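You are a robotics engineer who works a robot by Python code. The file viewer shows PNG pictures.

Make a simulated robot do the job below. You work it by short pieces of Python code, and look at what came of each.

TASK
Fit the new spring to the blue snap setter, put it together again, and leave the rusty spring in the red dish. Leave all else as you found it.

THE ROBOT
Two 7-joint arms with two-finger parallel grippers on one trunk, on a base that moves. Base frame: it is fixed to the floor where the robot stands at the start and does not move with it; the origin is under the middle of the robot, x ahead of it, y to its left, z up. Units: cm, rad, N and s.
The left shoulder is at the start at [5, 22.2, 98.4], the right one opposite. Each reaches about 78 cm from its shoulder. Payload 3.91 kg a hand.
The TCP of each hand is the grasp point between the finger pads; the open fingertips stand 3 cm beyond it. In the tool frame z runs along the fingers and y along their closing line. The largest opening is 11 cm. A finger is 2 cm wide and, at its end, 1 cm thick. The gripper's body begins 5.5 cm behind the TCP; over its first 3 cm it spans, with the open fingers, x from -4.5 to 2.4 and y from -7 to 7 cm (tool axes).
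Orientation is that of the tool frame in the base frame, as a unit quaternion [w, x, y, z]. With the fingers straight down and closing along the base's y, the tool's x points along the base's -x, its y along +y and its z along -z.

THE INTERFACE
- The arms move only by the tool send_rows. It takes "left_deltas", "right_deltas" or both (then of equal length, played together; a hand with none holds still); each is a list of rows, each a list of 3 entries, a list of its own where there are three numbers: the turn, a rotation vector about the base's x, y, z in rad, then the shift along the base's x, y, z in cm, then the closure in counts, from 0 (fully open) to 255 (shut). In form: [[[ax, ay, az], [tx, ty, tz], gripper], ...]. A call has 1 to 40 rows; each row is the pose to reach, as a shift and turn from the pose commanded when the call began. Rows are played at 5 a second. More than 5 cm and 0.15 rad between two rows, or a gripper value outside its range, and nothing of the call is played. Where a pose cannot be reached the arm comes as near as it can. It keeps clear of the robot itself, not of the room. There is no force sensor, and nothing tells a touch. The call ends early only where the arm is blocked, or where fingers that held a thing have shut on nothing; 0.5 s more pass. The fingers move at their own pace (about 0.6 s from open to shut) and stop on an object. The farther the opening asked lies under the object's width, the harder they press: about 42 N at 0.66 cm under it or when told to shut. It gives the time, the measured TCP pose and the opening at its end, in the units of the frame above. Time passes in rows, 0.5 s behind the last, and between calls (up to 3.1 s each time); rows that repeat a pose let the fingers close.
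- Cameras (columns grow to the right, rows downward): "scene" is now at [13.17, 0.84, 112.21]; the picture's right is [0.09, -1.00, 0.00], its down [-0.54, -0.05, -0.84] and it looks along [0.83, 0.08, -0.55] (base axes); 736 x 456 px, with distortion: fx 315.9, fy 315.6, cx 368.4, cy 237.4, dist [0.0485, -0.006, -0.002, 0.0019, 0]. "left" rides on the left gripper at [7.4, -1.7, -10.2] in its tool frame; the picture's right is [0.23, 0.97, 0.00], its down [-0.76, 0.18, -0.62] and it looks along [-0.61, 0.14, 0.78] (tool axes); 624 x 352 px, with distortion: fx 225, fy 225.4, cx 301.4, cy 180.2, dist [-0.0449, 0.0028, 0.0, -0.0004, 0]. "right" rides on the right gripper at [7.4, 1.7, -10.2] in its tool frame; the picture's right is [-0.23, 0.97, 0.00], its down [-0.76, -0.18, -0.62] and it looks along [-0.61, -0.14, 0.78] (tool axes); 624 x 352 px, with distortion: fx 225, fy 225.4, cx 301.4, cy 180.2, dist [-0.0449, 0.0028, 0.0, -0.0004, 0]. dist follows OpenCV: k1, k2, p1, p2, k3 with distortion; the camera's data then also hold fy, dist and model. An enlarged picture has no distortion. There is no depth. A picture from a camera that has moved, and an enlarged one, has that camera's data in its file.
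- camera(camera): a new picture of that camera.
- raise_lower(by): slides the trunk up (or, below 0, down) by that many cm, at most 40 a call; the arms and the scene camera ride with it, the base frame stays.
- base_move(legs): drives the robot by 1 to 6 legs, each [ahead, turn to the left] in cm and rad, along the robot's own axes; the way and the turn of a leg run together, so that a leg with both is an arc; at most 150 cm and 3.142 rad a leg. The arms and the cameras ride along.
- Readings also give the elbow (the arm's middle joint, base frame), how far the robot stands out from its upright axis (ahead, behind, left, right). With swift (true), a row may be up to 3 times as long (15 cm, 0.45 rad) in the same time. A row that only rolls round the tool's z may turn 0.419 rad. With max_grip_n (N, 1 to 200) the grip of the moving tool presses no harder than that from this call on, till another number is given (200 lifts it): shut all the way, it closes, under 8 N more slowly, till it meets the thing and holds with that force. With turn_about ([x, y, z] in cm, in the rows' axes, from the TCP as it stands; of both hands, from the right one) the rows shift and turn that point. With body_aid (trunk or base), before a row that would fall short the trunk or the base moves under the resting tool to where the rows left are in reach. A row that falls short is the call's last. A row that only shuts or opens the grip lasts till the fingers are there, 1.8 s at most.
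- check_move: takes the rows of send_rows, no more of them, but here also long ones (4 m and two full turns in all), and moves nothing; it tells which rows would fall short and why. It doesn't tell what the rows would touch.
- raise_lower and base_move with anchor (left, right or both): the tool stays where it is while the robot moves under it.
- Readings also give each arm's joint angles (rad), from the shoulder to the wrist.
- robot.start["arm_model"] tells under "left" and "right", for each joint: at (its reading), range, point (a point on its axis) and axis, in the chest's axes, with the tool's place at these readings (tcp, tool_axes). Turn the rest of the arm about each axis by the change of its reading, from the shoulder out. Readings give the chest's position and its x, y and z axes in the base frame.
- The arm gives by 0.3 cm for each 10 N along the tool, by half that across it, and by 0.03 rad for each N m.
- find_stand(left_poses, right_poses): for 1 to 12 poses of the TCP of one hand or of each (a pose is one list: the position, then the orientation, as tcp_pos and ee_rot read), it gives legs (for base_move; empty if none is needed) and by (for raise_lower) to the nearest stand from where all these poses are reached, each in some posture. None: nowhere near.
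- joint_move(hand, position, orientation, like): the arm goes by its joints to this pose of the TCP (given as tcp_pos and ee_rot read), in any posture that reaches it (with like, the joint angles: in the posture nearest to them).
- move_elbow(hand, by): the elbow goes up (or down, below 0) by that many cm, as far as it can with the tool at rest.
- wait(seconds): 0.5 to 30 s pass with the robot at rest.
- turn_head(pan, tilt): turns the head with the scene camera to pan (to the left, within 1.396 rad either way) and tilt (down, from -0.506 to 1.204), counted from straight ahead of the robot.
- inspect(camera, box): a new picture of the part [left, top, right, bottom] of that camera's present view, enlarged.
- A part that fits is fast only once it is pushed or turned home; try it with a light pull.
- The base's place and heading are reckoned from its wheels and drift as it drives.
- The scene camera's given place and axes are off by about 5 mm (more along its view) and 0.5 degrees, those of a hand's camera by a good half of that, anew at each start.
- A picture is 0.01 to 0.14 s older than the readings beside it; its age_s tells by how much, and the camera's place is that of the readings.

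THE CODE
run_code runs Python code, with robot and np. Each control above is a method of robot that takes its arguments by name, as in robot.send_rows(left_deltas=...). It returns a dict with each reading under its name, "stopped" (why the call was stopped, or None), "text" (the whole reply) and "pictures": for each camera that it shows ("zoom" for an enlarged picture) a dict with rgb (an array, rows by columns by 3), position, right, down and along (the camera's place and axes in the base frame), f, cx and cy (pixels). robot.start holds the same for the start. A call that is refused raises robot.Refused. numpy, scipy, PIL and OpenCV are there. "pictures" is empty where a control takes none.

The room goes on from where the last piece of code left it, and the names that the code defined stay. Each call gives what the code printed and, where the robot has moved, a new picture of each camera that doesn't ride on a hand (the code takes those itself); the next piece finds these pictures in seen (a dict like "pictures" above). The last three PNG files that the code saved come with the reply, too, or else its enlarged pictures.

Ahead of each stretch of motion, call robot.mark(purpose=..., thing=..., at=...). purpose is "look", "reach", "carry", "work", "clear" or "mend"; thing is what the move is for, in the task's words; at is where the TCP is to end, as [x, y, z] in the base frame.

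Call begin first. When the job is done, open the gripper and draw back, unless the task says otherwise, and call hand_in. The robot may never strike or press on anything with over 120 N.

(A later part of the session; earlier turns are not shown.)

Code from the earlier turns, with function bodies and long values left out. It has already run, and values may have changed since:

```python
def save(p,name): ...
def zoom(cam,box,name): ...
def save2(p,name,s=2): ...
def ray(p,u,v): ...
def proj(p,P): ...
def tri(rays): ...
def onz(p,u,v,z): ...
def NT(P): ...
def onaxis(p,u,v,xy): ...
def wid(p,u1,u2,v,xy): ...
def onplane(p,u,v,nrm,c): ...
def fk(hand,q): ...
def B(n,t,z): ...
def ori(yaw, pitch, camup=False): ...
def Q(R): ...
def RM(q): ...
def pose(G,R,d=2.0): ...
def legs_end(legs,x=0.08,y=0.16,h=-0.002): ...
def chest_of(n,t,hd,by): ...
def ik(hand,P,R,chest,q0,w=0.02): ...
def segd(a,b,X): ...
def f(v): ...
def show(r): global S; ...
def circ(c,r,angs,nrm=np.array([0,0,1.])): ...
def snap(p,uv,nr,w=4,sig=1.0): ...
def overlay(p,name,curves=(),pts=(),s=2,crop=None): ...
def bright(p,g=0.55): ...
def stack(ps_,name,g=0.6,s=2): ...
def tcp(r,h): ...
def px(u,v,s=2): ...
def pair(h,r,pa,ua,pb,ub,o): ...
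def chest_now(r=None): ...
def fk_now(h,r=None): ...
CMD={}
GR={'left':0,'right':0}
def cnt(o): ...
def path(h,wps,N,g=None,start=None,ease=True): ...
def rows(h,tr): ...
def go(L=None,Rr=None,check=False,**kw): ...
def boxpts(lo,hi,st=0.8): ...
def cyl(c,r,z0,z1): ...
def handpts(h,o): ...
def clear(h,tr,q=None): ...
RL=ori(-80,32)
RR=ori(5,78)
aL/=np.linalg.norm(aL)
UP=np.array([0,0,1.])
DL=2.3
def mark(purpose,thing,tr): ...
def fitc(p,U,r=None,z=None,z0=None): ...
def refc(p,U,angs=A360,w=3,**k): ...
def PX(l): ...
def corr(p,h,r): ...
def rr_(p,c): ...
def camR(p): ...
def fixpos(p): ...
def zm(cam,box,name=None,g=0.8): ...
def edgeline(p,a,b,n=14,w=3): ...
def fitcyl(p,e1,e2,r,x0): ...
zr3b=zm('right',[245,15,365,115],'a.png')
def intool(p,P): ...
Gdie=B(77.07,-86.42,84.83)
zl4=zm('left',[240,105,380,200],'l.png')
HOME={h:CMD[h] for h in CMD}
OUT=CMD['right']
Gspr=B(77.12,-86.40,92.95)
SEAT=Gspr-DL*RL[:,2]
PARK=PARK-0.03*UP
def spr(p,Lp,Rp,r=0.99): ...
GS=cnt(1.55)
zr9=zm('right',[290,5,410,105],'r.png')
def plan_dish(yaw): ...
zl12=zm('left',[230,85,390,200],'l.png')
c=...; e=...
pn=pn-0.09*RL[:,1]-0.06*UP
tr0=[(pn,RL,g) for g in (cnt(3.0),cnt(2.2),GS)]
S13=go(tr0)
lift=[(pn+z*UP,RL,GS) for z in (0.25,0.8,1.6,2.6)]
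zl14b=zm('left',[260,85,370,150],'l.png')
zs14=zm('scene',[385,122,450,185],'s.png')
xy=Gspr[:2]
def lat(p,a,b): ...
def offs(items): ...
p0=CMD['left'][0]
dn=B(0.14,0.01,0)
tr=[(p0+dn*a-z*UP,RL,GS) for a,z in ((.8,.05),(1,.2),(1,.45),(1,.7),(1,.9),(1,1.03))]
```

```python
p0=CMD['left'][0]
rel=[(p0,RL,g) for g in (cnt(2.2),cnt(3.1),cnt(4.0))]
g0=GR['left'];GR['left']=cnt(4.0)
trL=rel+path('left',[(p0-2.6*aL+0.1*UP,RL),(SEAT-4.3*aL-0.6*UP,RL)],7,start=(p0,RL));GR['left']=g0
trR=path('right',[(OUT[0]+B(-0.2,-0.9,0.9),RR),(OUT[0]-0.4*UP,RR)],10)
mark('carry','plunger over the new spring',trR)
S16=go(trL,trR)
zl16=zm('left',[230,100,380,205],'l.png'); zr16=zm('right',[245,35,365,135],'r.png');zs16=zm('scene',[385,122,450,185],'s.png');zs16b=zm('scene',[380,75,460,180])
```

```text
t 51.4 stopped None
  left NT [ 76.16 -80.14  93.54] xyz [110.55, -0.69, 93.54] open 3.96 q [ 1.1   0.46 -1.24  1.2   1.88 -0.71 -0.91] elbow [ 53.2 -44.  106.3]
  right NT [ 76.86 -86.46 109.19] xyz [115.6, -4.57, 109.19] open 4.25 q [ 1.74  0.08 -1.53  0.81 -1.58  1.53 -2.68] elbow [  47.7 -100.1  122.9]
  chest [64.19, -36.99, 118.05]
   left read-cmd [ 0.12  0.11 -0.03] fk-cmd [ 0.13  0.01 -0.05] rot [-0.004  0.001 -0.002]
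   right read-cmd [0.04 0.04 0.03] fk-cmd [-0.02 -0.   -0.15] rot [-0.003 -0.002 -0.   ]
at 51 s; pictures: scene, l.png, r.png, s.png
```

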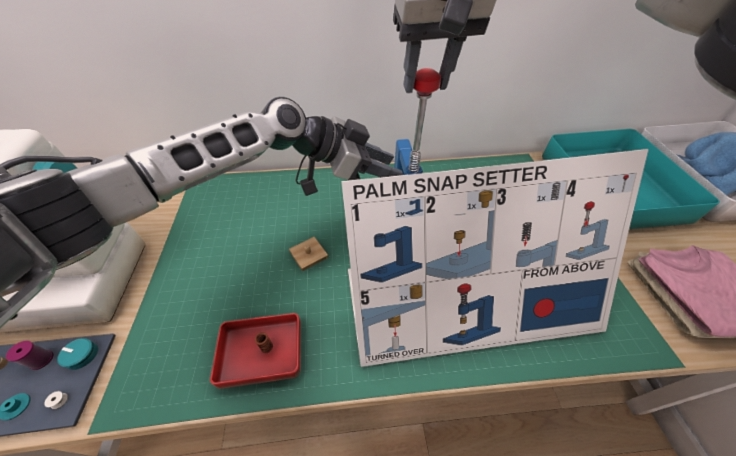

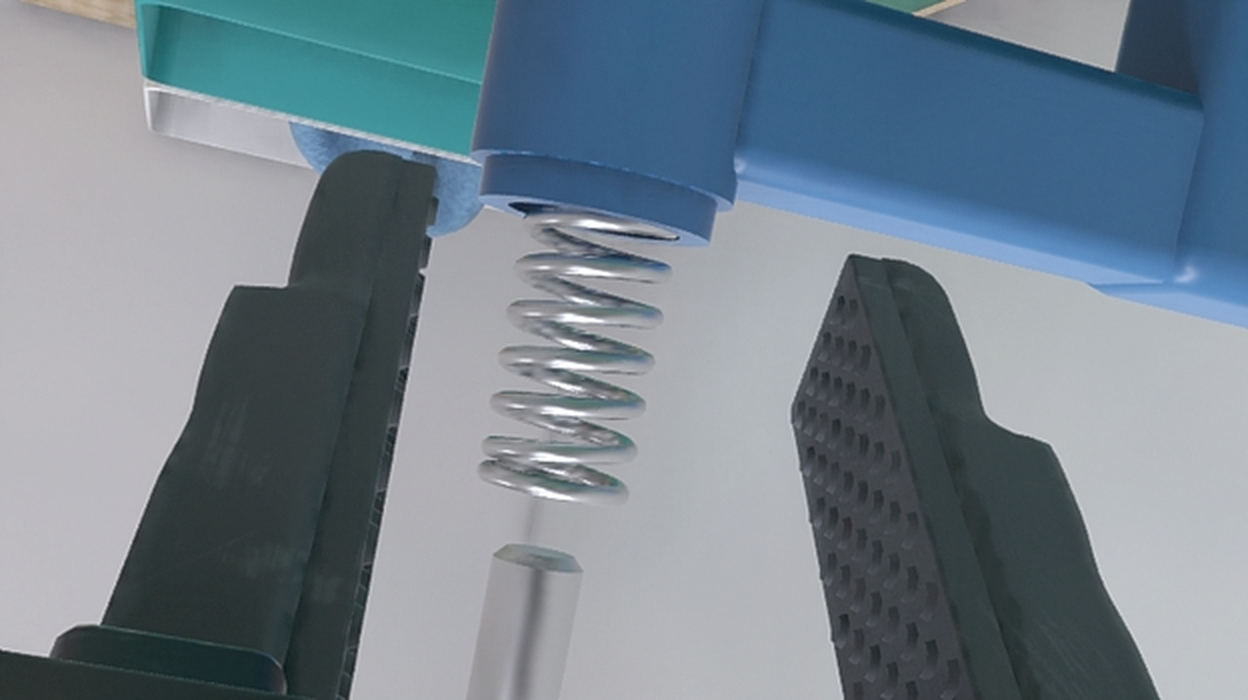

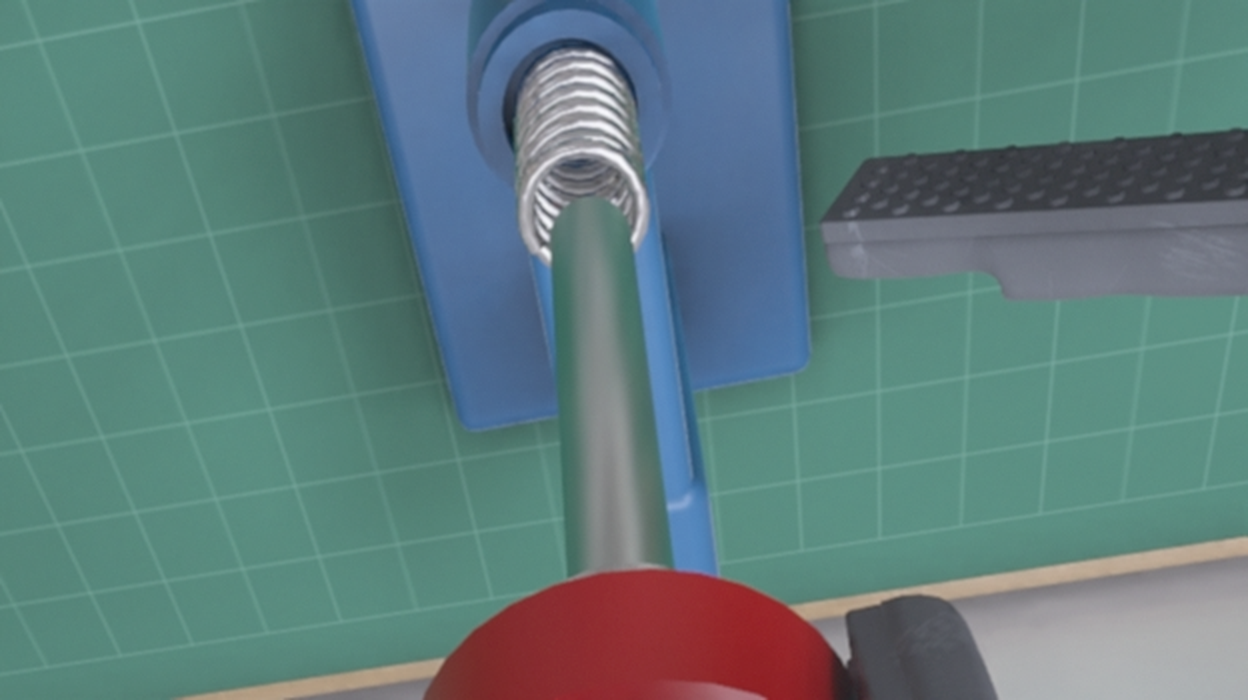

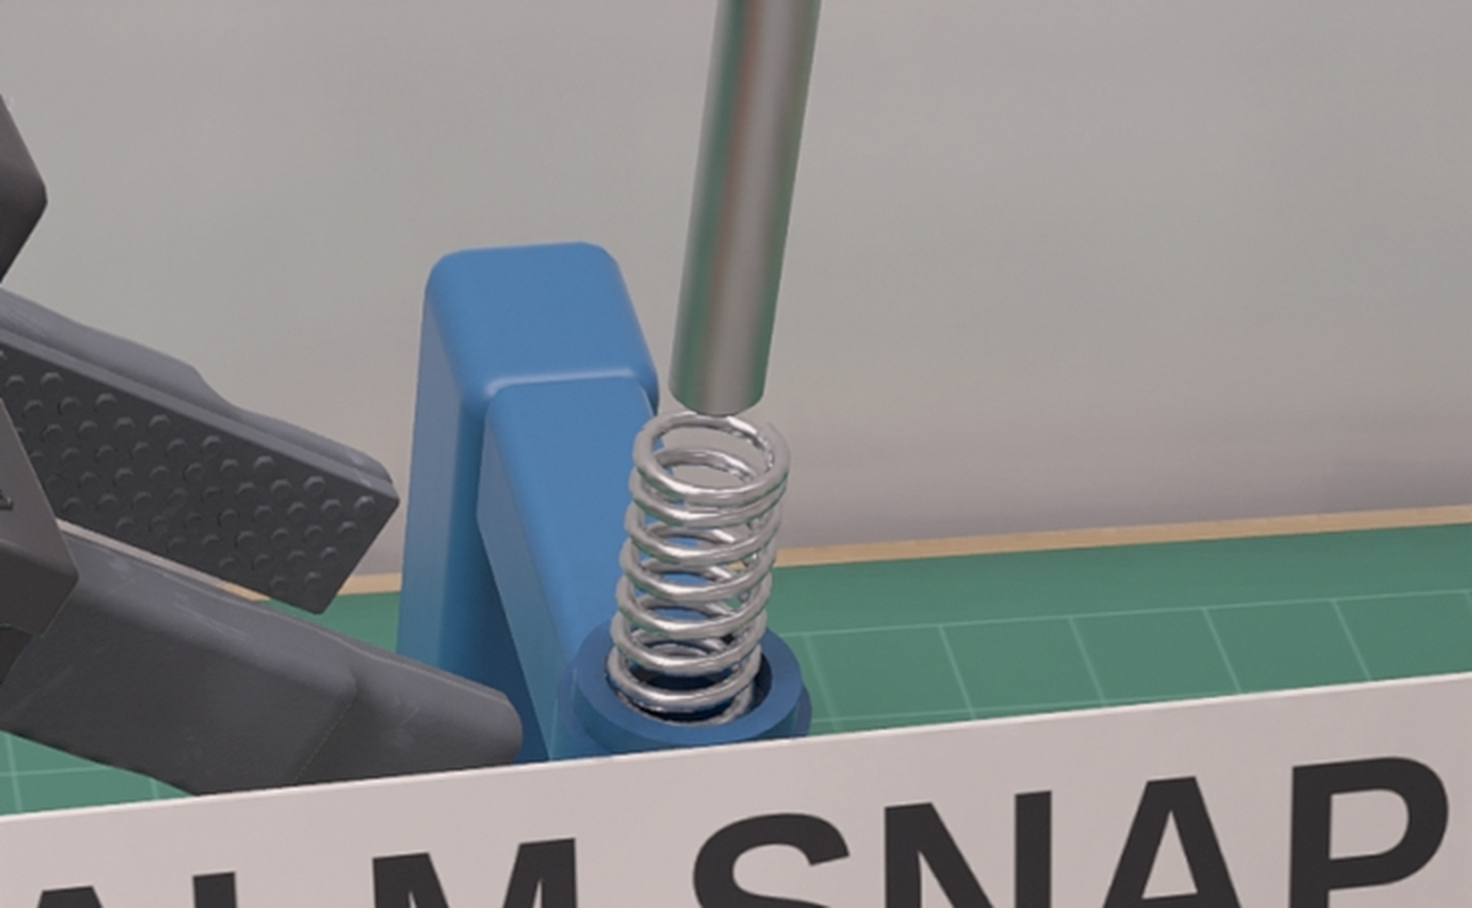

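```python
rodL=((492,556),(583,570));rodS=((670,381),(764,388))
print('rod vs seat');o=offs([(zl16,((480,197),(710,242)),rodL),(zs16,((603,668),(771,681)),rodS)])
print('rod vs spring');o=offs([(zl16,((478,470),(629,495)),rodL),(zs16,((633,452),(790,462)),rodS)])
print('rod tilt');o=offs([(zl16,rodL,((469,690),(561,698))),(zs16,rodS,((718,3),(820,10)))])
```

```text
rod vs seat
left [ 77.005 -86.315  90.906] [ 77.144 -86.374  95.296] lat 0.117
scene [ 77.16  -86.158  91.043] [ 77.208 -86.046  95.492] lat 0.121
offset NT [0.093 0.099 0.   ]
rod vs spring
left [ 77.138 -86.343  94.237] [ 77.144 -86.374  95.296] lat -0.003
scene [ 77.183 -86.094  94.436] [ 77.208 -86.046  95.492] lat 0.053
offset NT [-0.021  0.06   0.   ]
rod tilt
left [ 77.144 -86.374  95.296] [ 77.183 -86.362  97.034] lat 0.041
scene [ 77.208 -86.046  95.492] [ 77.206 -86.052 100.615] lat -0.006
offset NT [ 0.048 -0.02   0.   ]
at 51 s; pictures: none, as the robot has not moved
```

```python
p0=CMD['right'][0]
trR=path('right',[(p0+B(-0.04,-0.05,-0.6),RR),(p0+B(-0.04,-0.05,-3.9),RR)],7)
mark('work','plunger',HOME['right'][0])
S17=go(None,trR)
zl17=zm('left',[260,110,350,180],'l.png');zs17=zm('scene',[395,145,435,180],'s.png')
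```

```text
t 53.0 stopped None
  left NT [ 76.14 -80.16  93.56] xyz [110.56, -0.72, 93.56] open 3.96 q [ 1.1   0.46 -1.24  1.2   1.88 -0.71 -0.91] elbow [ 53.1 -44.1 106. ]
  right NT [ 76.86 -86.58 105.29] xyz [115.68, -4.65, 105.29] open 4.25 q [ 1.68  0.11 -1.56  0.87 -1.61  1.47 -2.65] elbow [  47.8 -101.1  120.9]
  chest [64.19, -36.99, 118.05]
   left read-cmd [ 0.11  0.08 -0.01] fk-cmd [ 0.09  0.01 -0.12] rot [-0.002  0.002 -0.002]
   right read-cmd [ 0.08 -0.02  0.03] fk-cmd [ 0.01 -0.05 -0.05] rot [-0.004 -0.004 -0.   ]
at 53 s; pictures: scene, l.png, s.png
```

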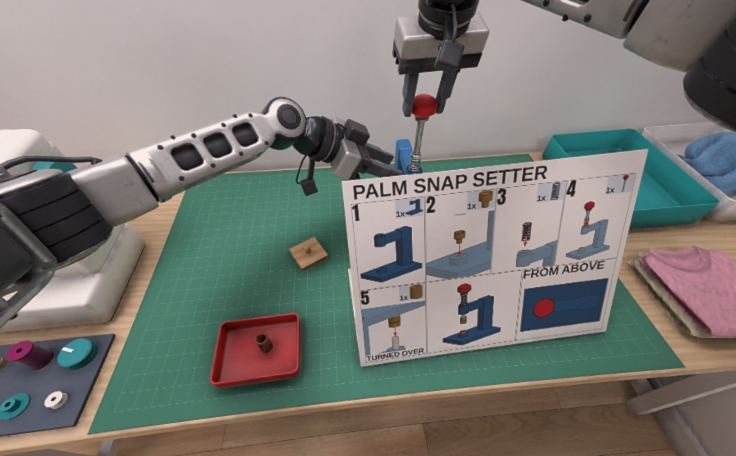

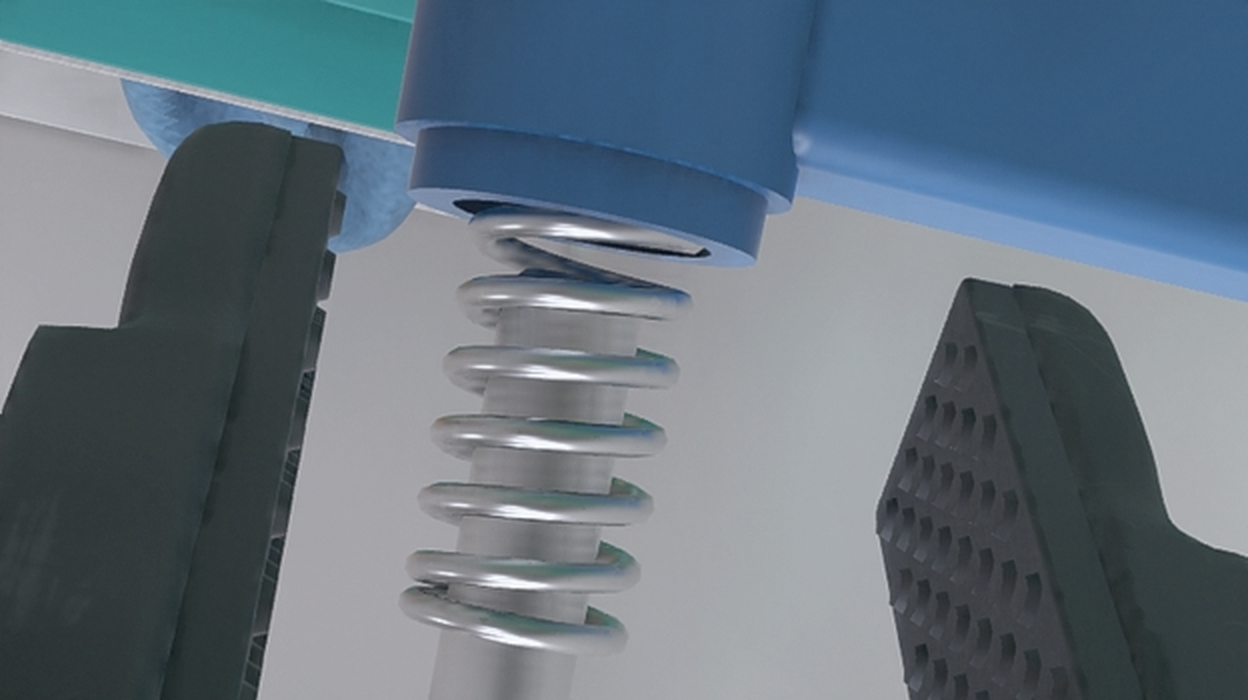

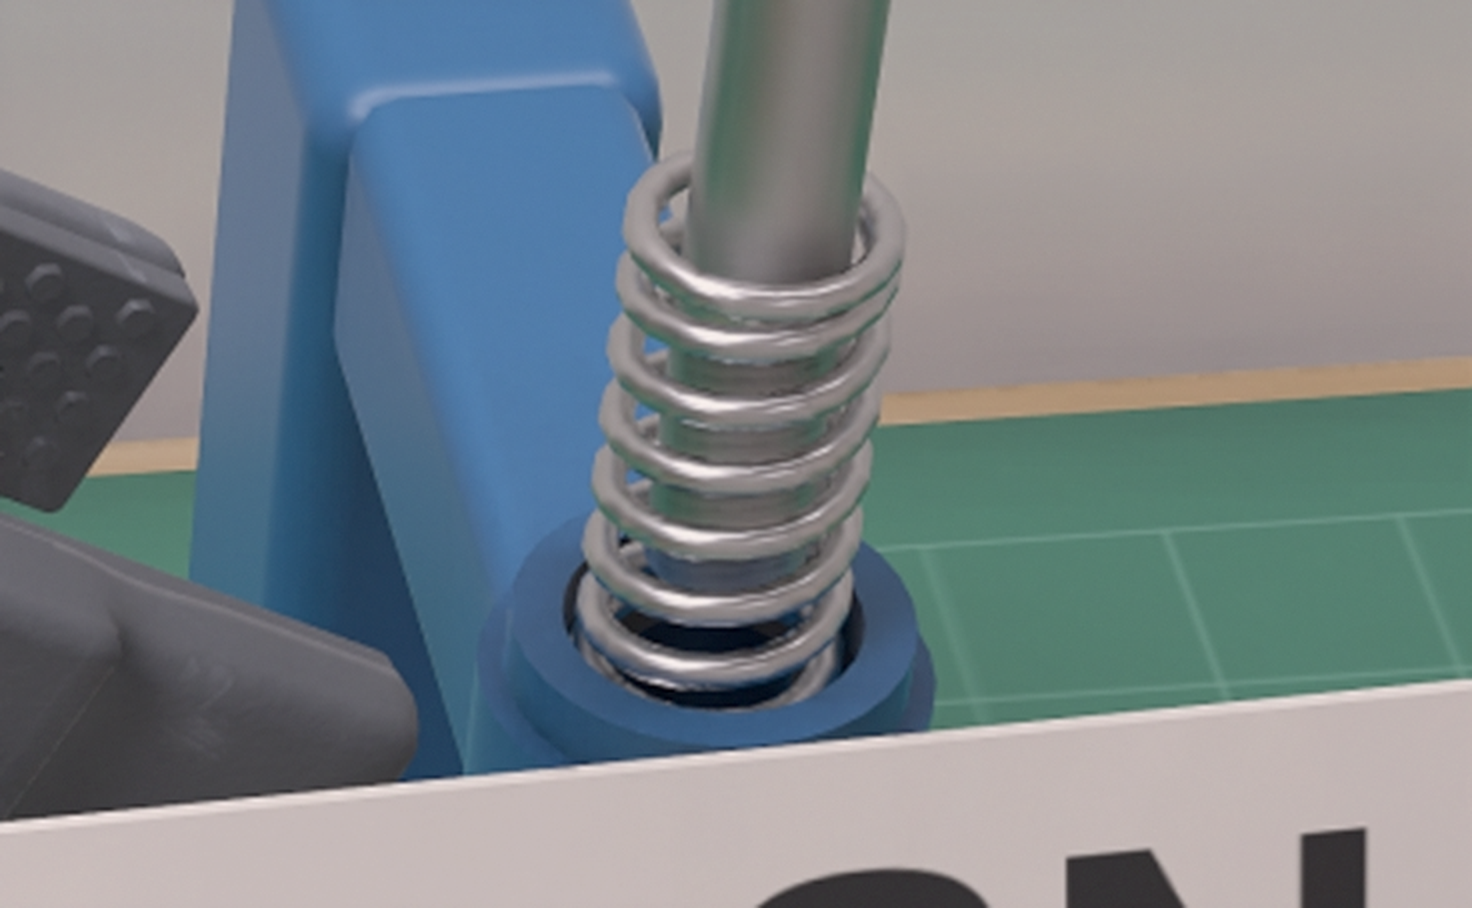

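```python
o=offs([(zl17,((453,203),(711,254)),((498,322),(637,341))),(zs17,((562,603),(864,622)),((657,430),(826,432)))])
o=offs([(zl17,((408,193),(757,262)),((432,680),(571,695))),(zs17,((510,605),(918,628)),((700,100),(872,112)))])
```

```text
left [ 77.026 -86.361  90.913] [ 77.081 -86.392  91.763] lat 0.044
scene [ 77.16 -86.16  91.11] [ 77.17  -86.189  92.716] lat -0.026
offset NT [ 0.058 -0.043  0.   ]
left [ 77.017 -86.31   90.909] [ 77.111 -86.383  94.81 ] lat 0.071
scene [ 77.139 -86.162  91.091] [ 77.171 -86.187  95.449] lat -0.015
offset NT [ 0.085 -0.039  0.   ]
at 53 s; pictures: none, as the robot has not moved
```

```python
p0=CMD['right'][0];pH=HOME['right'][0]+B(-0.06,-0.01,0)
N=12
zs_=np.array([.25,.55,.9,1.3,1.8,2.6,3.6,4.6,5.5,6.15,6.55,6.7]);zs_*= (p0[2]-pH[2])/6.7
trR=[(np.r_[(p0+B(-0.04,0.03,0))[:2]*(1-z/zs_[-1])+pH[:2]*z/zs_[-1],p0[2]-z],RR,255) for z in zs_]
trL=path('left',[(PARK-4.3*aL+5.2*UP,RL),(PARK-2.2*aL+2.2*UP,RL),(PARK,RL)],N)
mark('work','plunger into the setter; left hand to the upper die',trR)
S18=go(trL,trR)
zl18=zm('left',[230,85,390,200],'l.png'); zr18=zm('right',[225,100,385,200]); zr18b=zm('right',[245,15,365,115],'r.png');zs18=zm('scene',[385,122,450,185],'s.png')
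```

```text
t 55.9 stopped None
  left NT [ 76.96 -84.5   82.68] xyz [114.25, -3.14, 82.68] open 3.96 q [ 0.95  0.14 -1.11  0.68  1.95 -0.73 -1.34] elbow [ 51.4 -53.1 101.5]
  right NT [ 76.72 -86.52  98.59] xyz [115.54, -4.71, 98.59] open 4.25 q [ 1.57  0.12 -1.6   0.89 -1.66  1.36 -2.62] elbow [  47.8 -101.7  117.8]
  chest [64.18, -36.99, 118.05]
   left read-cmd [ 0.16 -0.   -0.14] fk-cmd [ 0.08 -0.   -0.19] rot [-0.004  0.002  0.   ]
   right read-cmd [-0.04 -0.    0.03] fk-cmd [-0.02 -0.17 -0.06] rot [0.001 0.002 0.   ]
at 56 s; pictures: scene, l.png, r.png, s.png
```

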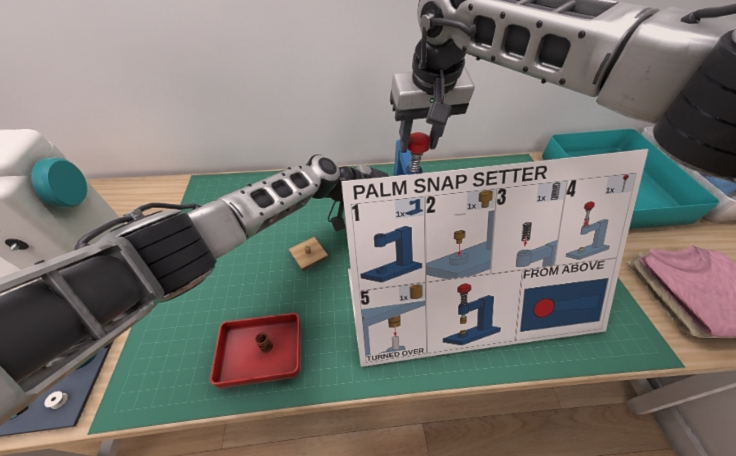

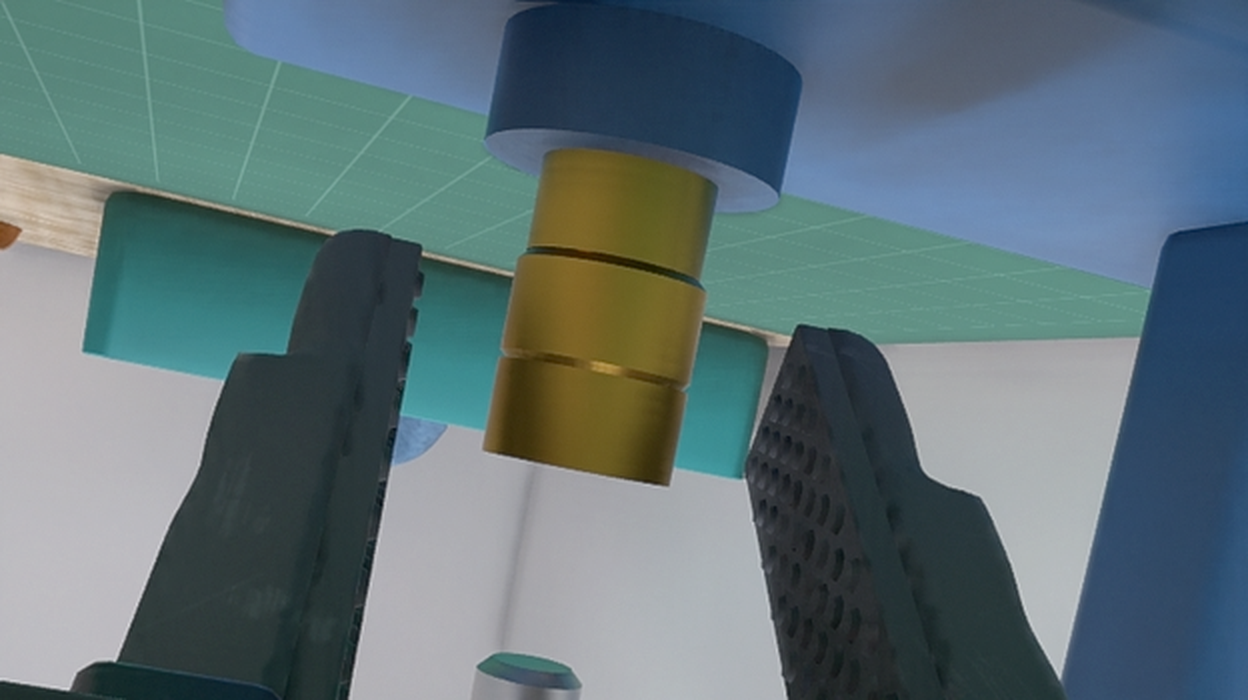

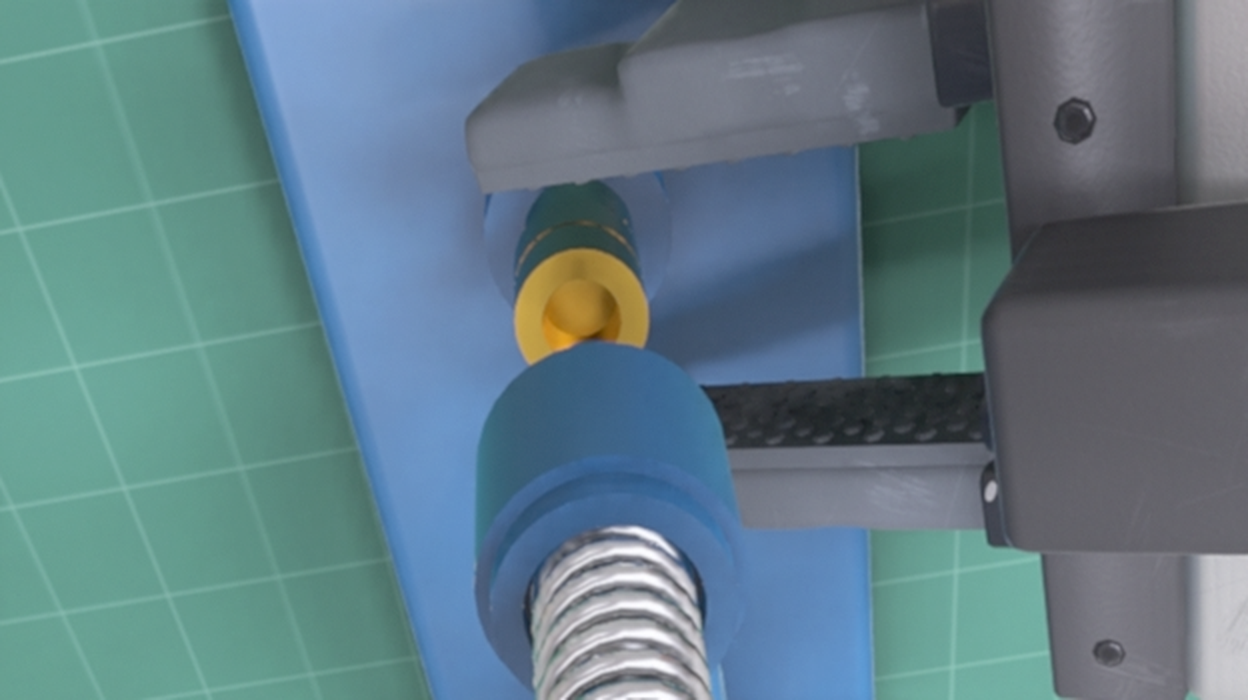

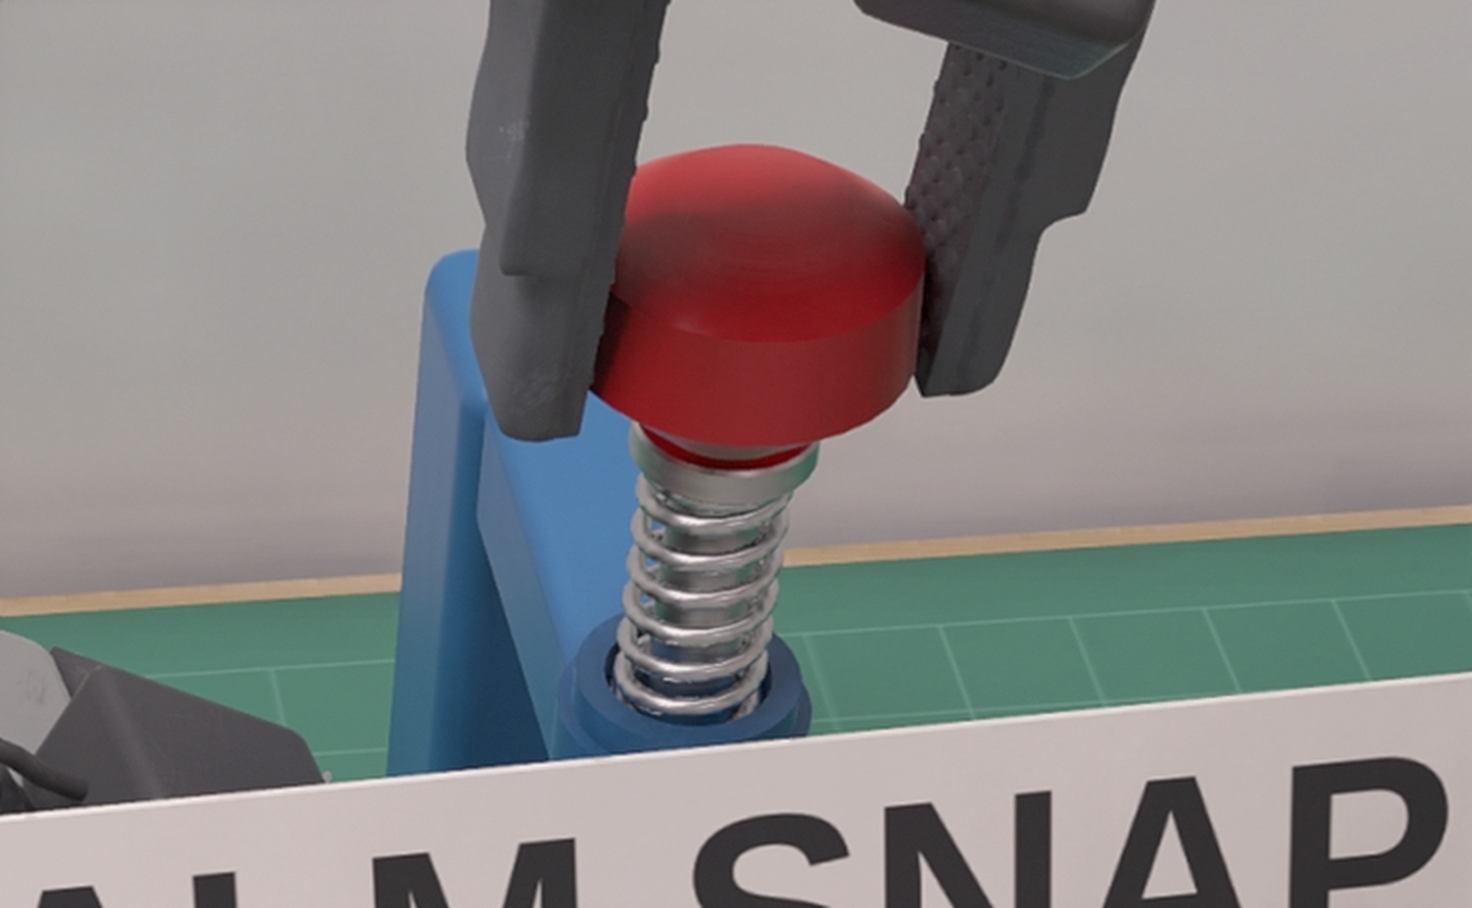

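```python
xy=Gdie[:2]
for k,(a,b) in {'die top':((483,451),(670,486)),'die bot':((518,259),(707,291)),'boss':((484,142),(780,200)),'rod chamfer':((476,668),(581,684))}.items(): print(k,NT(lat(zl18,a,b)[0]))
tr0=[(PARK,RL,g) for g in (cnt(3.0),cnt(2.3),cnt(1.7),255)]
mark('reach','upper die',tr0)
S19=go(tr0); assert 1.85<S19['left_opening']<2.15
trL=path('left',[(PARK+B(-0.02,0,1.85),RL)],5)
mark('carry','upper die to the rod',trL)
S20=go(trL)
zl20=zm('left',[260,120,350,185],'l.png');zl20b=zm('left',[240,105,380,200],'a.png'); zr20=zm('right',[275,40,325,80],'r.png')
```

```text
die top [ 77.072 -86.344  82.389]
die bot [ 77.048 -86.353  80.307]
boss [ 77.008 -86.26   79.233]
rod chamfer [ 77.017 -86.412  84.721]
t 57.3 stopped None
  left NT [ 76.9  -84.51  82.67] xyz [114.22, -3.19, 82.67] open 1.98 q [ 0.95  0.14 -1.11  0.68  1.95 -0.73 -1.34] elbow [ 51.4 -53.1 101.5]
  right NT [ 76.72 -86.52  98.59] xyz [115.54, -4.71, 98.59] open 4.25 q [ 1.57  0.12 -1.6   0.89 -1.66  1.36 -2.62] elbow [  48.  -101.1  118.1]
  chest [64.18, -37.0, 118.05]
   left read-cmd [ 0.1  -0.01 -0.15] fk-cmd [ 0.07 -0.   -0.11] rot [-0.004  0.002  0.   ]
   right read-cmd [-0.04 -0.    0.03] fk-cmd [-0.06 -0.11 -0.07] rot [0.001 0.002 0.   ]
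t 58.6 stopped None
  left NT [ 76.89 -84.4   84.45] xyz [114.13, -3.12, 84.45] open 1.98 q [ 0.98  0.19 -1.18  0.77  1.97 -0.7  -1.26] elbow [ 52.2 -51.5 102.4]
  right NT [ 76.72 -86.52  98.59] xyz [115.54, -4.71, 98.59] open 4.25 q [ 1.57  0.12 -1.6   0.89 -1.66  1.36 -2.62] elbow [  48.  -101.1  118.1]
  chest [64.24, -36.99, 118.29]
   left read-cmd [ 0.11  0.1  -0.22] fk-cmd [ 0.13 -0.05 -0.06] rot [-0.003  0.005 -0.001]
   right read-cmd [-0.04 -0.    0.03] fk-cmd [ 0.04 -0.15  0.18] rot [0.001 0.002 0.   ]
at 59 s; pictures: scene, l.png, a.png, r.png
```

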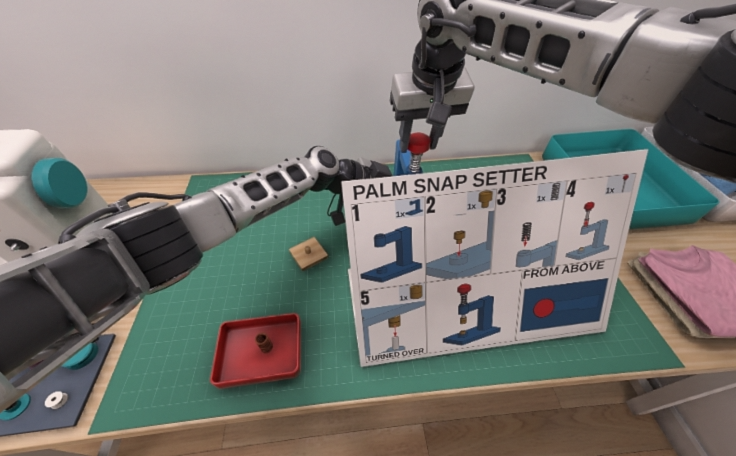

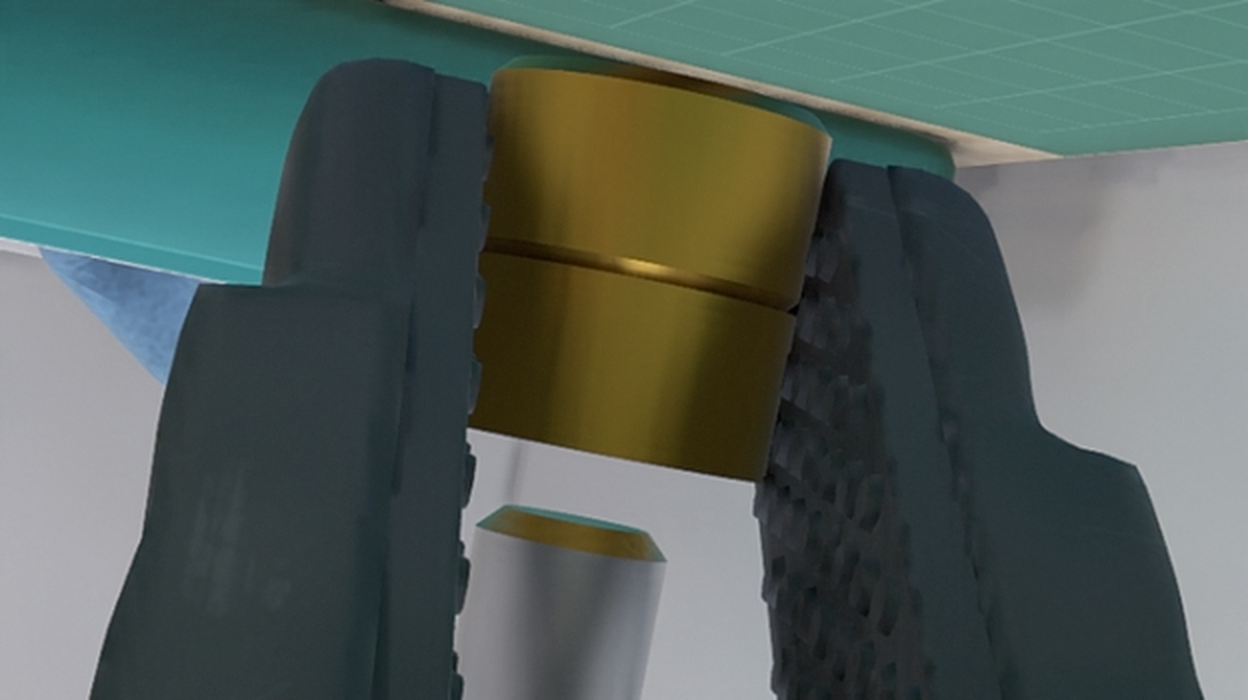

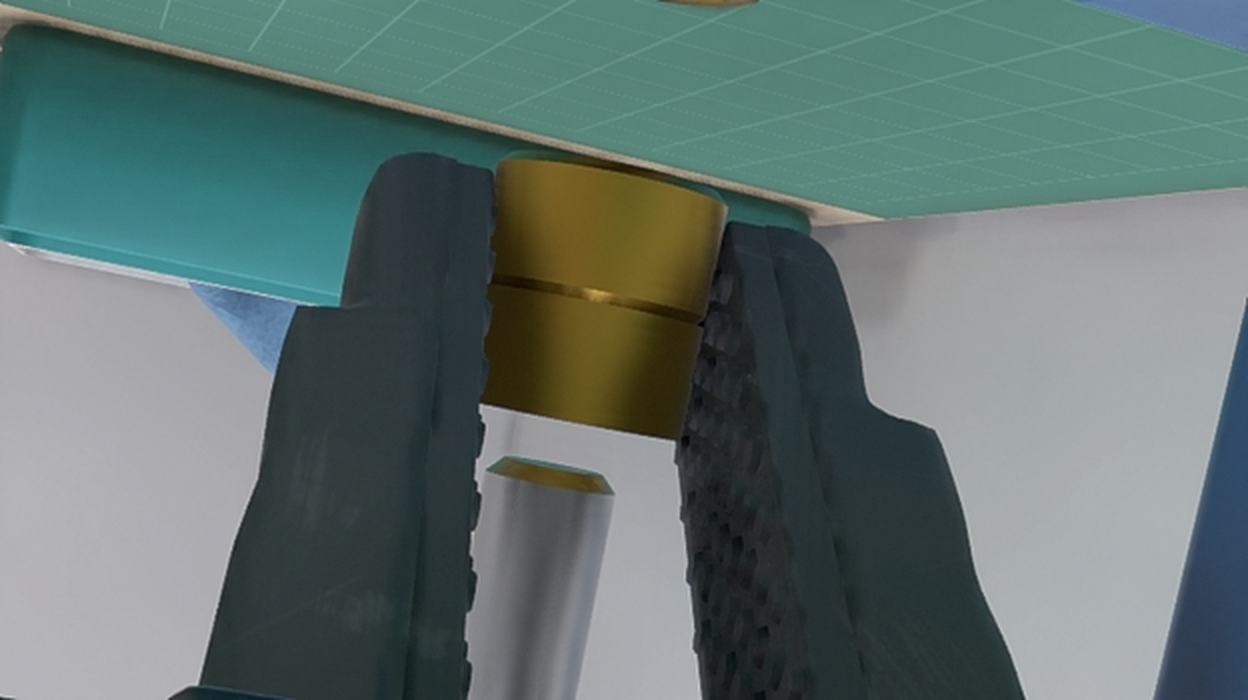

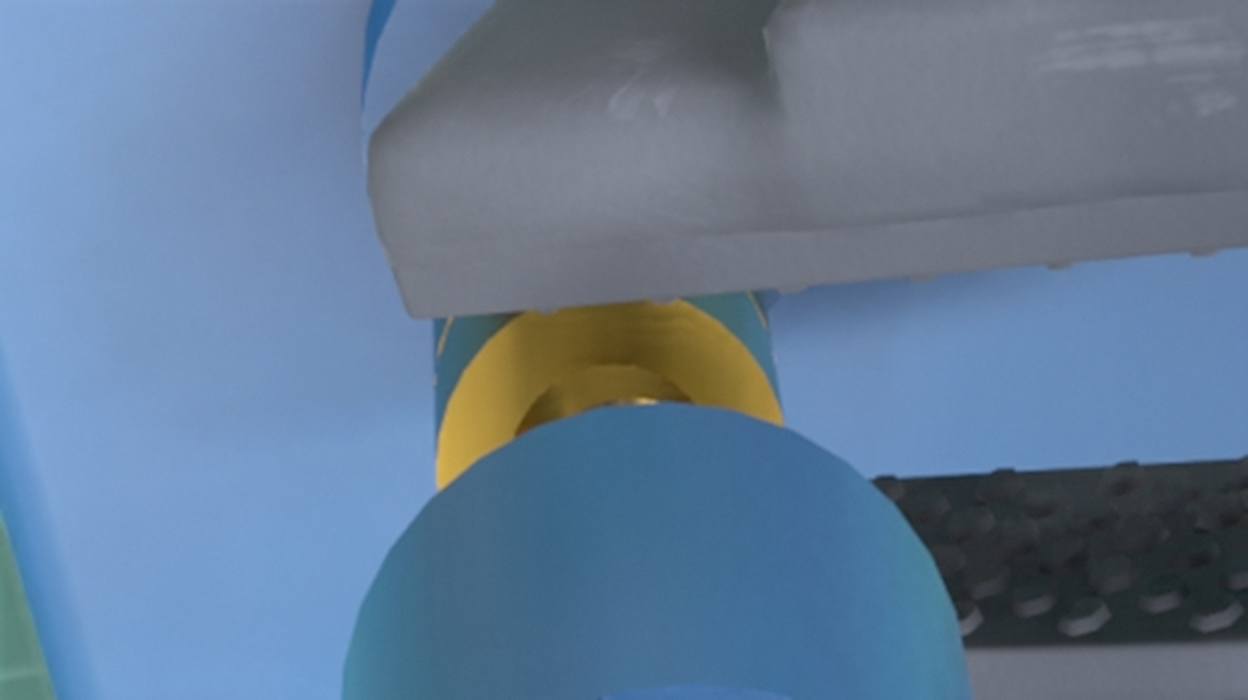

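```python
for k,(a,b) in {'die bot':((492,79),(832,138)),'die top':((429,421),(763,482)),'rod chamfer':((475,526),(667,561)),'tip':((504,505),(642,531))}.items():
    P,l=lat(zl20,a,b);print(k,NT(P),round((P-Gdie)@l,3))
for k,(a,b) in {'orig die bot':((496,169),(726,208)),'orig rod':((500,416),(631,437))}.items():
    P,l=lat(zl4,a,b);print(k,NT(P),round((P-Gdie)@l,3))
c1=refc(zr20,PX([(436,480),(460,378),(527,311),(684,299),(750,352),(783,420)]),angs=np.radians(np.r_[np.linspace(105,155,10),np.linspace(215,275,10)]),z=84.2)
c2=refc(zr20,PX([(344,680),(400,530),(520,434),(655,404),(790,428),(900,510),(968,660)]),angs=np.radians(np.linspace(110,260,30)),z=87.35)
print('now die',NT(c1[0]),c1[1],'head',NT(c2[0]),c2[1])
c3=refc(zr3b,PX([(522,356),(545,315),(590,301),(630,312),(657,345)]),angs=np.radians(np.linspace(120,250,30)),z=84.5,w=1)
c4=refc(zr3b,PX([(476,460),(520,371),(597,340),(680,372),(724,445)]),angs=np.radians(np.linspace(110,260,30)),z=87.35,w=2)
print('orig die',NT(c3[0]),c3[1],'head',NT(c4[0]),c4[1])
for p,a,b in ((zl20,((473,540),(466,590)),((664,575),(645,690))),(zl20b,((485,480),(474,550)),((611,505),(580,680))),(zl4,((498,425),(478,560)),((629,445),(602,600)))):
    print(NT(fitcyl(p,edgeline(p,*a,w=2),edgeline(p,*b,w=2),.58,Gdie)[0]))
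```

```text
die bot [ 77.045 -86.352  82.178] -0.003
die top [ 77.063 -86.347  84.25 ] 0.015
rod chamfer [ 77.04  -86.404  84.827] -0.024
tip [ 77.026 -86.421  84.674] -0.043
orig die bot [ 77.01  -86.364  83.579] -0.04
orig rod [ 77.03  -86.408  85.694] -0.035
now die [ 77.252 -86.536  84.2  ] 1.0524516090405762 head [ 77.248 -86.434  87.35 ] 1.696482765849183
orig die [ 77.34  -86.495  84.5  ] 1.0602979969674995 head [ 77.307 -86.47   87.35 ] 1.6889671282715568
[ 76.99  -86.218   0.   ]
[ 76.995 -86.248   0.   ]
[ 77.019 -86.343   0.   ]
at 59 s; pictures: none, as the robot has not moved
```

```python
pL0=CMD['left'][0]+B(-0.04,0.07,0);pR0=CMD['right'][0]
zl_=[.15,.4,.65,.9,1.15,1.4,1.6,1.75,1.85];zr_=[0,0,.05,.1,.2,.3,.4,.45,.5]
trL=[(pL0+z*UP,RL,255) for z in zl_];trR=[(pR0-z*UP,RR,255) for z in zr_]
mark('work','upper die onto the rod',trL)
S21=go(trL,trR)
zl21=zm('left',[240,105,380,200],'l.png'); zr21=zm('right',[245,15,365,115],'r.png');zs21=zm('scene',[385,122,450,185],'s.png')
```

```text
t 60.6 stopped None
  left NT [ 76.76 -84.47  85.88] xyz [114.09, -3.26, 85.88] open 1.98 q [ 1.    0.22 -1.2   0.84  1.94 -0.7  -1.17] elbow [ 52.2 -50.7 103.2]
  right NT [ 76.73 -86.5   98.59] xyz [115.53, -4.69, 98.59] open 4.25 q [ 1.57  0.12 -1.6   0.89 -1.66  1.36 -2.62] elbow [  48.  -101.1  118.1]
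  chest [64.26, -37.01, 118.29]
   left read-cmd [ 0.02 -0.04 -0.64] fk-cmd [ 0.02 -0.12 -0.35] rot [0.002 0.006 0.005]
   right read-cmd [-0.04  0.02  0.53] fk-cmd [ 0.02 -0.12  0.71] rot [0.002 0.002 0.002]
at 61 s; pictures: scene, l.png, r.png, s.png
```

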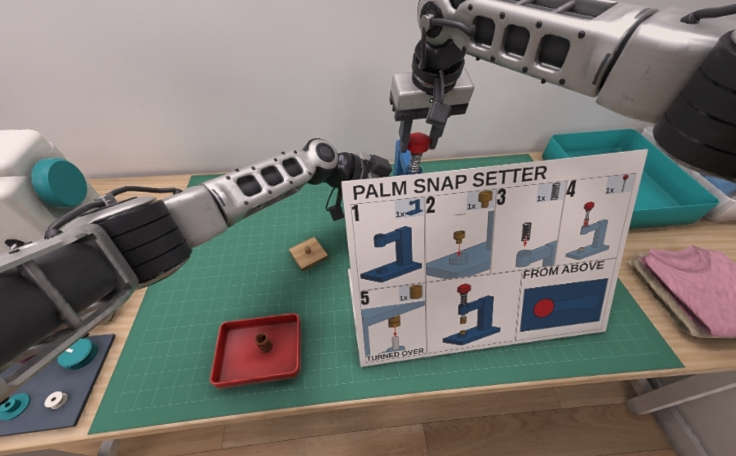

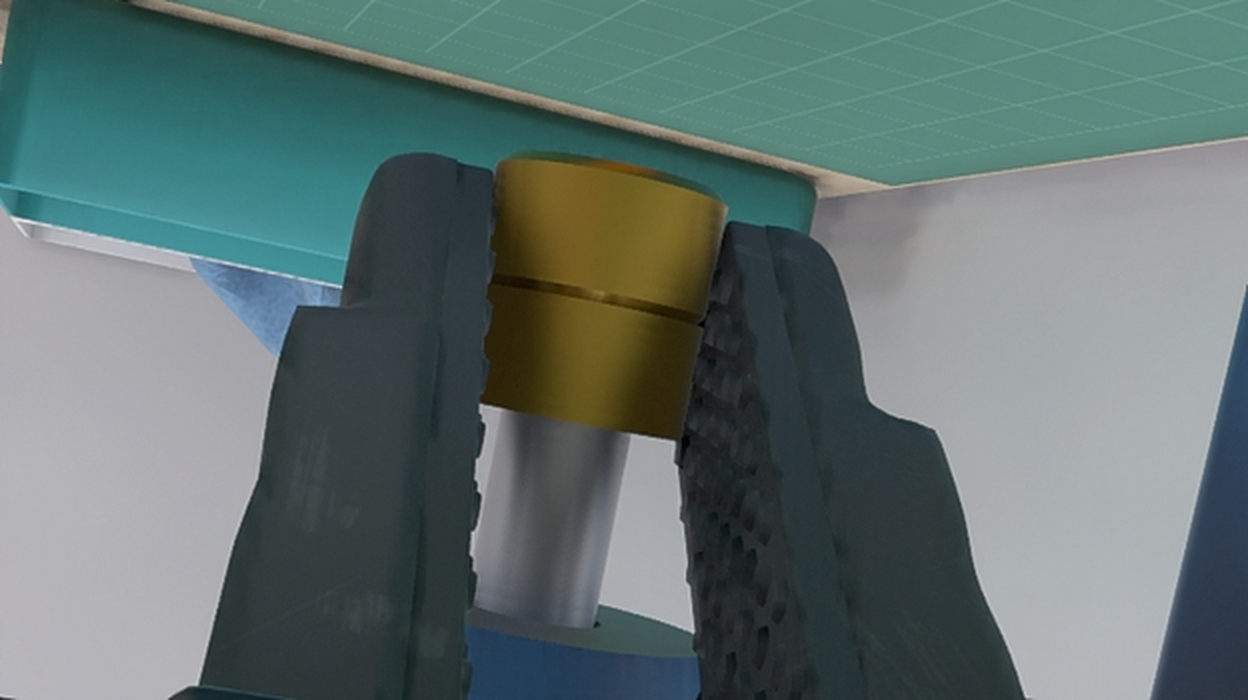

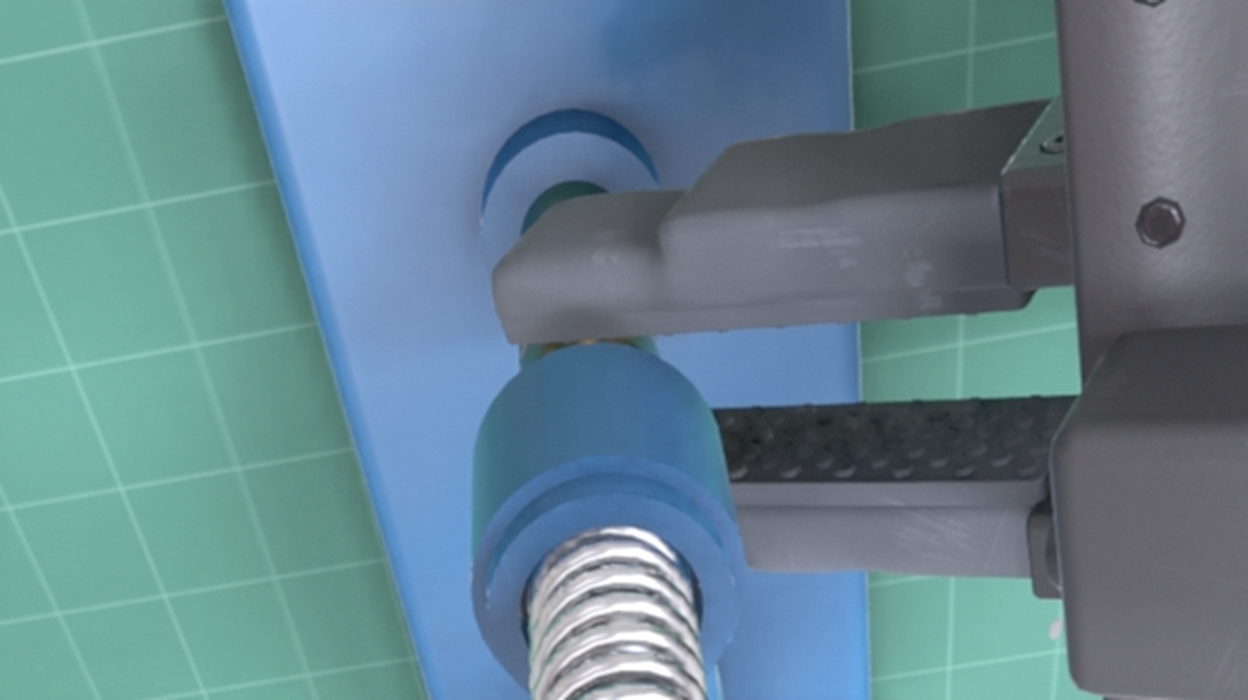

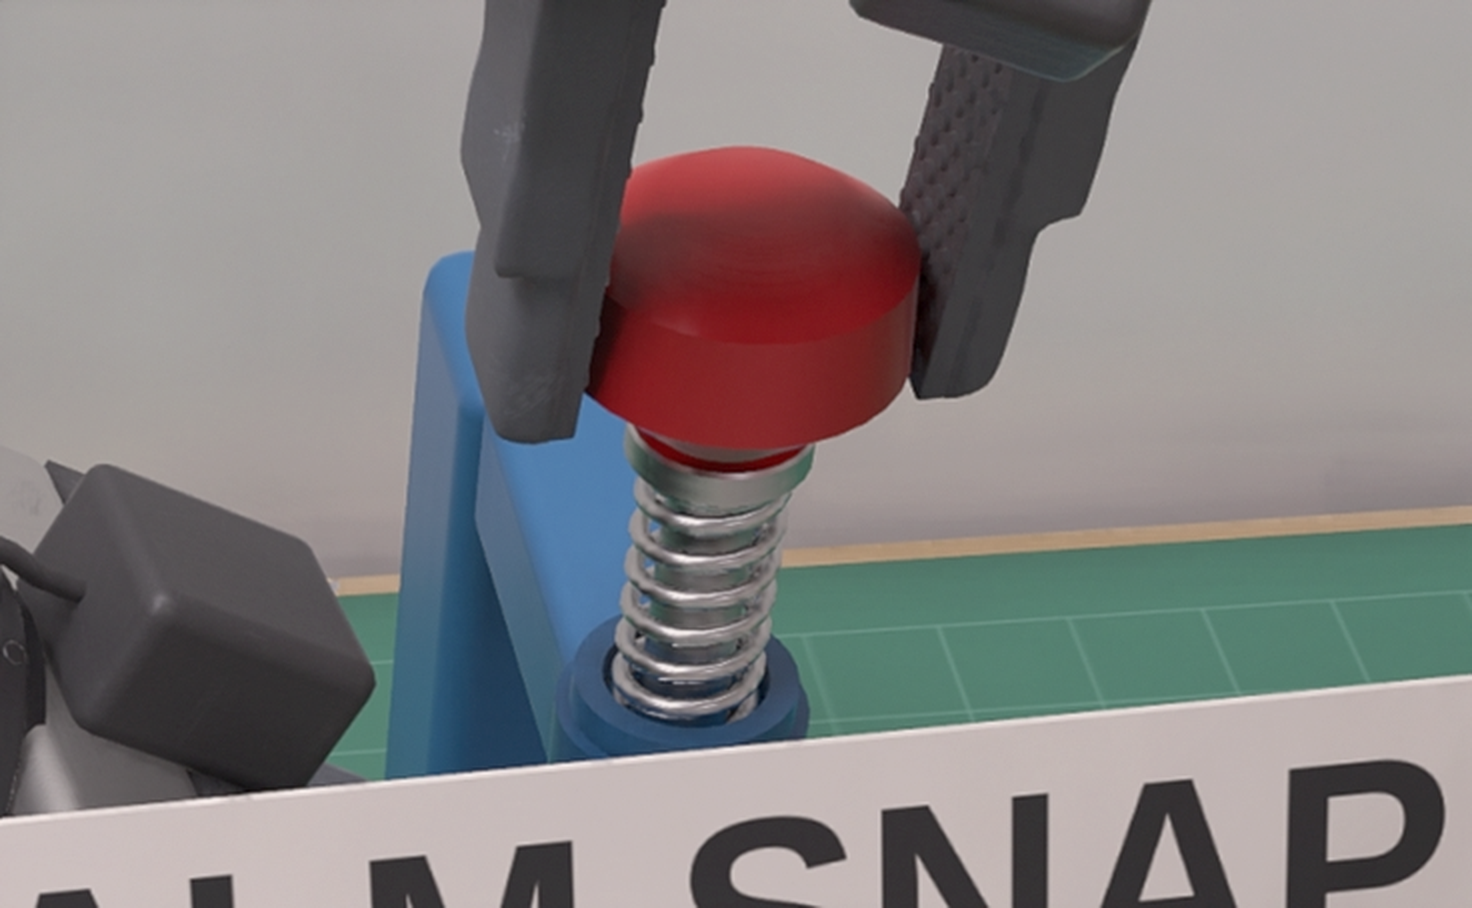

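```python
trL=[(pL0+z*UP,RL,255) for z in (1.65,1.48)];trR=[(pR0-z*UP,RR,255) for z in (.3,.05)]
mark('work','upper die, light pull to check the fit',pL0+0.9*UP)
S22=go(trL,trR)
zl22=zm('left',[240,105,380,200],'a.png')
trL=[(pL0+z*UP,RL,255) for z in (1.48,1.48,1.46,1.35,1.2,1.05,0.9)]
S23=go(trL,max_grip_n=1.5)
zl23=zm('left',[240,105,380,200],'l.png')
```

```text
t 61.5 stopped None
  left NT [ 76.73 -84.33  86.18] xyz [113.97, -3.19, 86.18] open 1.98 q [ 1.    0.22 -1.2   0.84  1.94 -0.7  -1.18] elbow [ 52.2 -50.7 103.2]
  right NT [ 76.73 -86.59  98.52] xyz [115.6, -4.75, 98.52] open 4.25 q [ 1.57  0.12 -1.6   0.89 -1.66  1.36 -2.62] elbow [  47.7 -101.3  118.1]
  chest [64.24, -36.99, 118.29]
   left read-cmd [-0.01  0.1   0.03] fk-cmd [ 0.08 -0.03  0.02] rot [0.001 0.007 0.004]
   right read-cmd [-0.03 -0.07  0.01] fk-cmd [ 0.04 -0.11  0.27] rot [-0.002  0.001  0.002]
t 63.0 stopped None
  left NT [ 76.76 -84.42  85.93] xyz [114.05, -3.23, 85.93] open 2.09 q [ 0.99  0.22 -1.18  0.84  1.94 -0.69 -1.2 ] elbow [ 52.  -50.8 102.7]
  right NT [ 76.66 -86.47  98.51] xyz [115.46, -4.72, 98.51] open 4.25 q [ 1.57  0.11 -1.6   0.88 -1.66  1.36 -2.63] elbow [  47.9 -101.3  117.7]
  chest [64.19, -37.0, 118.3]
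   left read-cmd [0.01 0.01 0.36] fk-cmd [ 0.1  -0.09  0.54] rot [-0.011 -0.003  0.006]
   right read-cmd [-0.11  0.05  0.  ] fk-cmd [ 0.06 -0.11  0.23] rot [-0.004  0.002  0.002]
at 63 s; pictures: scene, a.png, l.png
```

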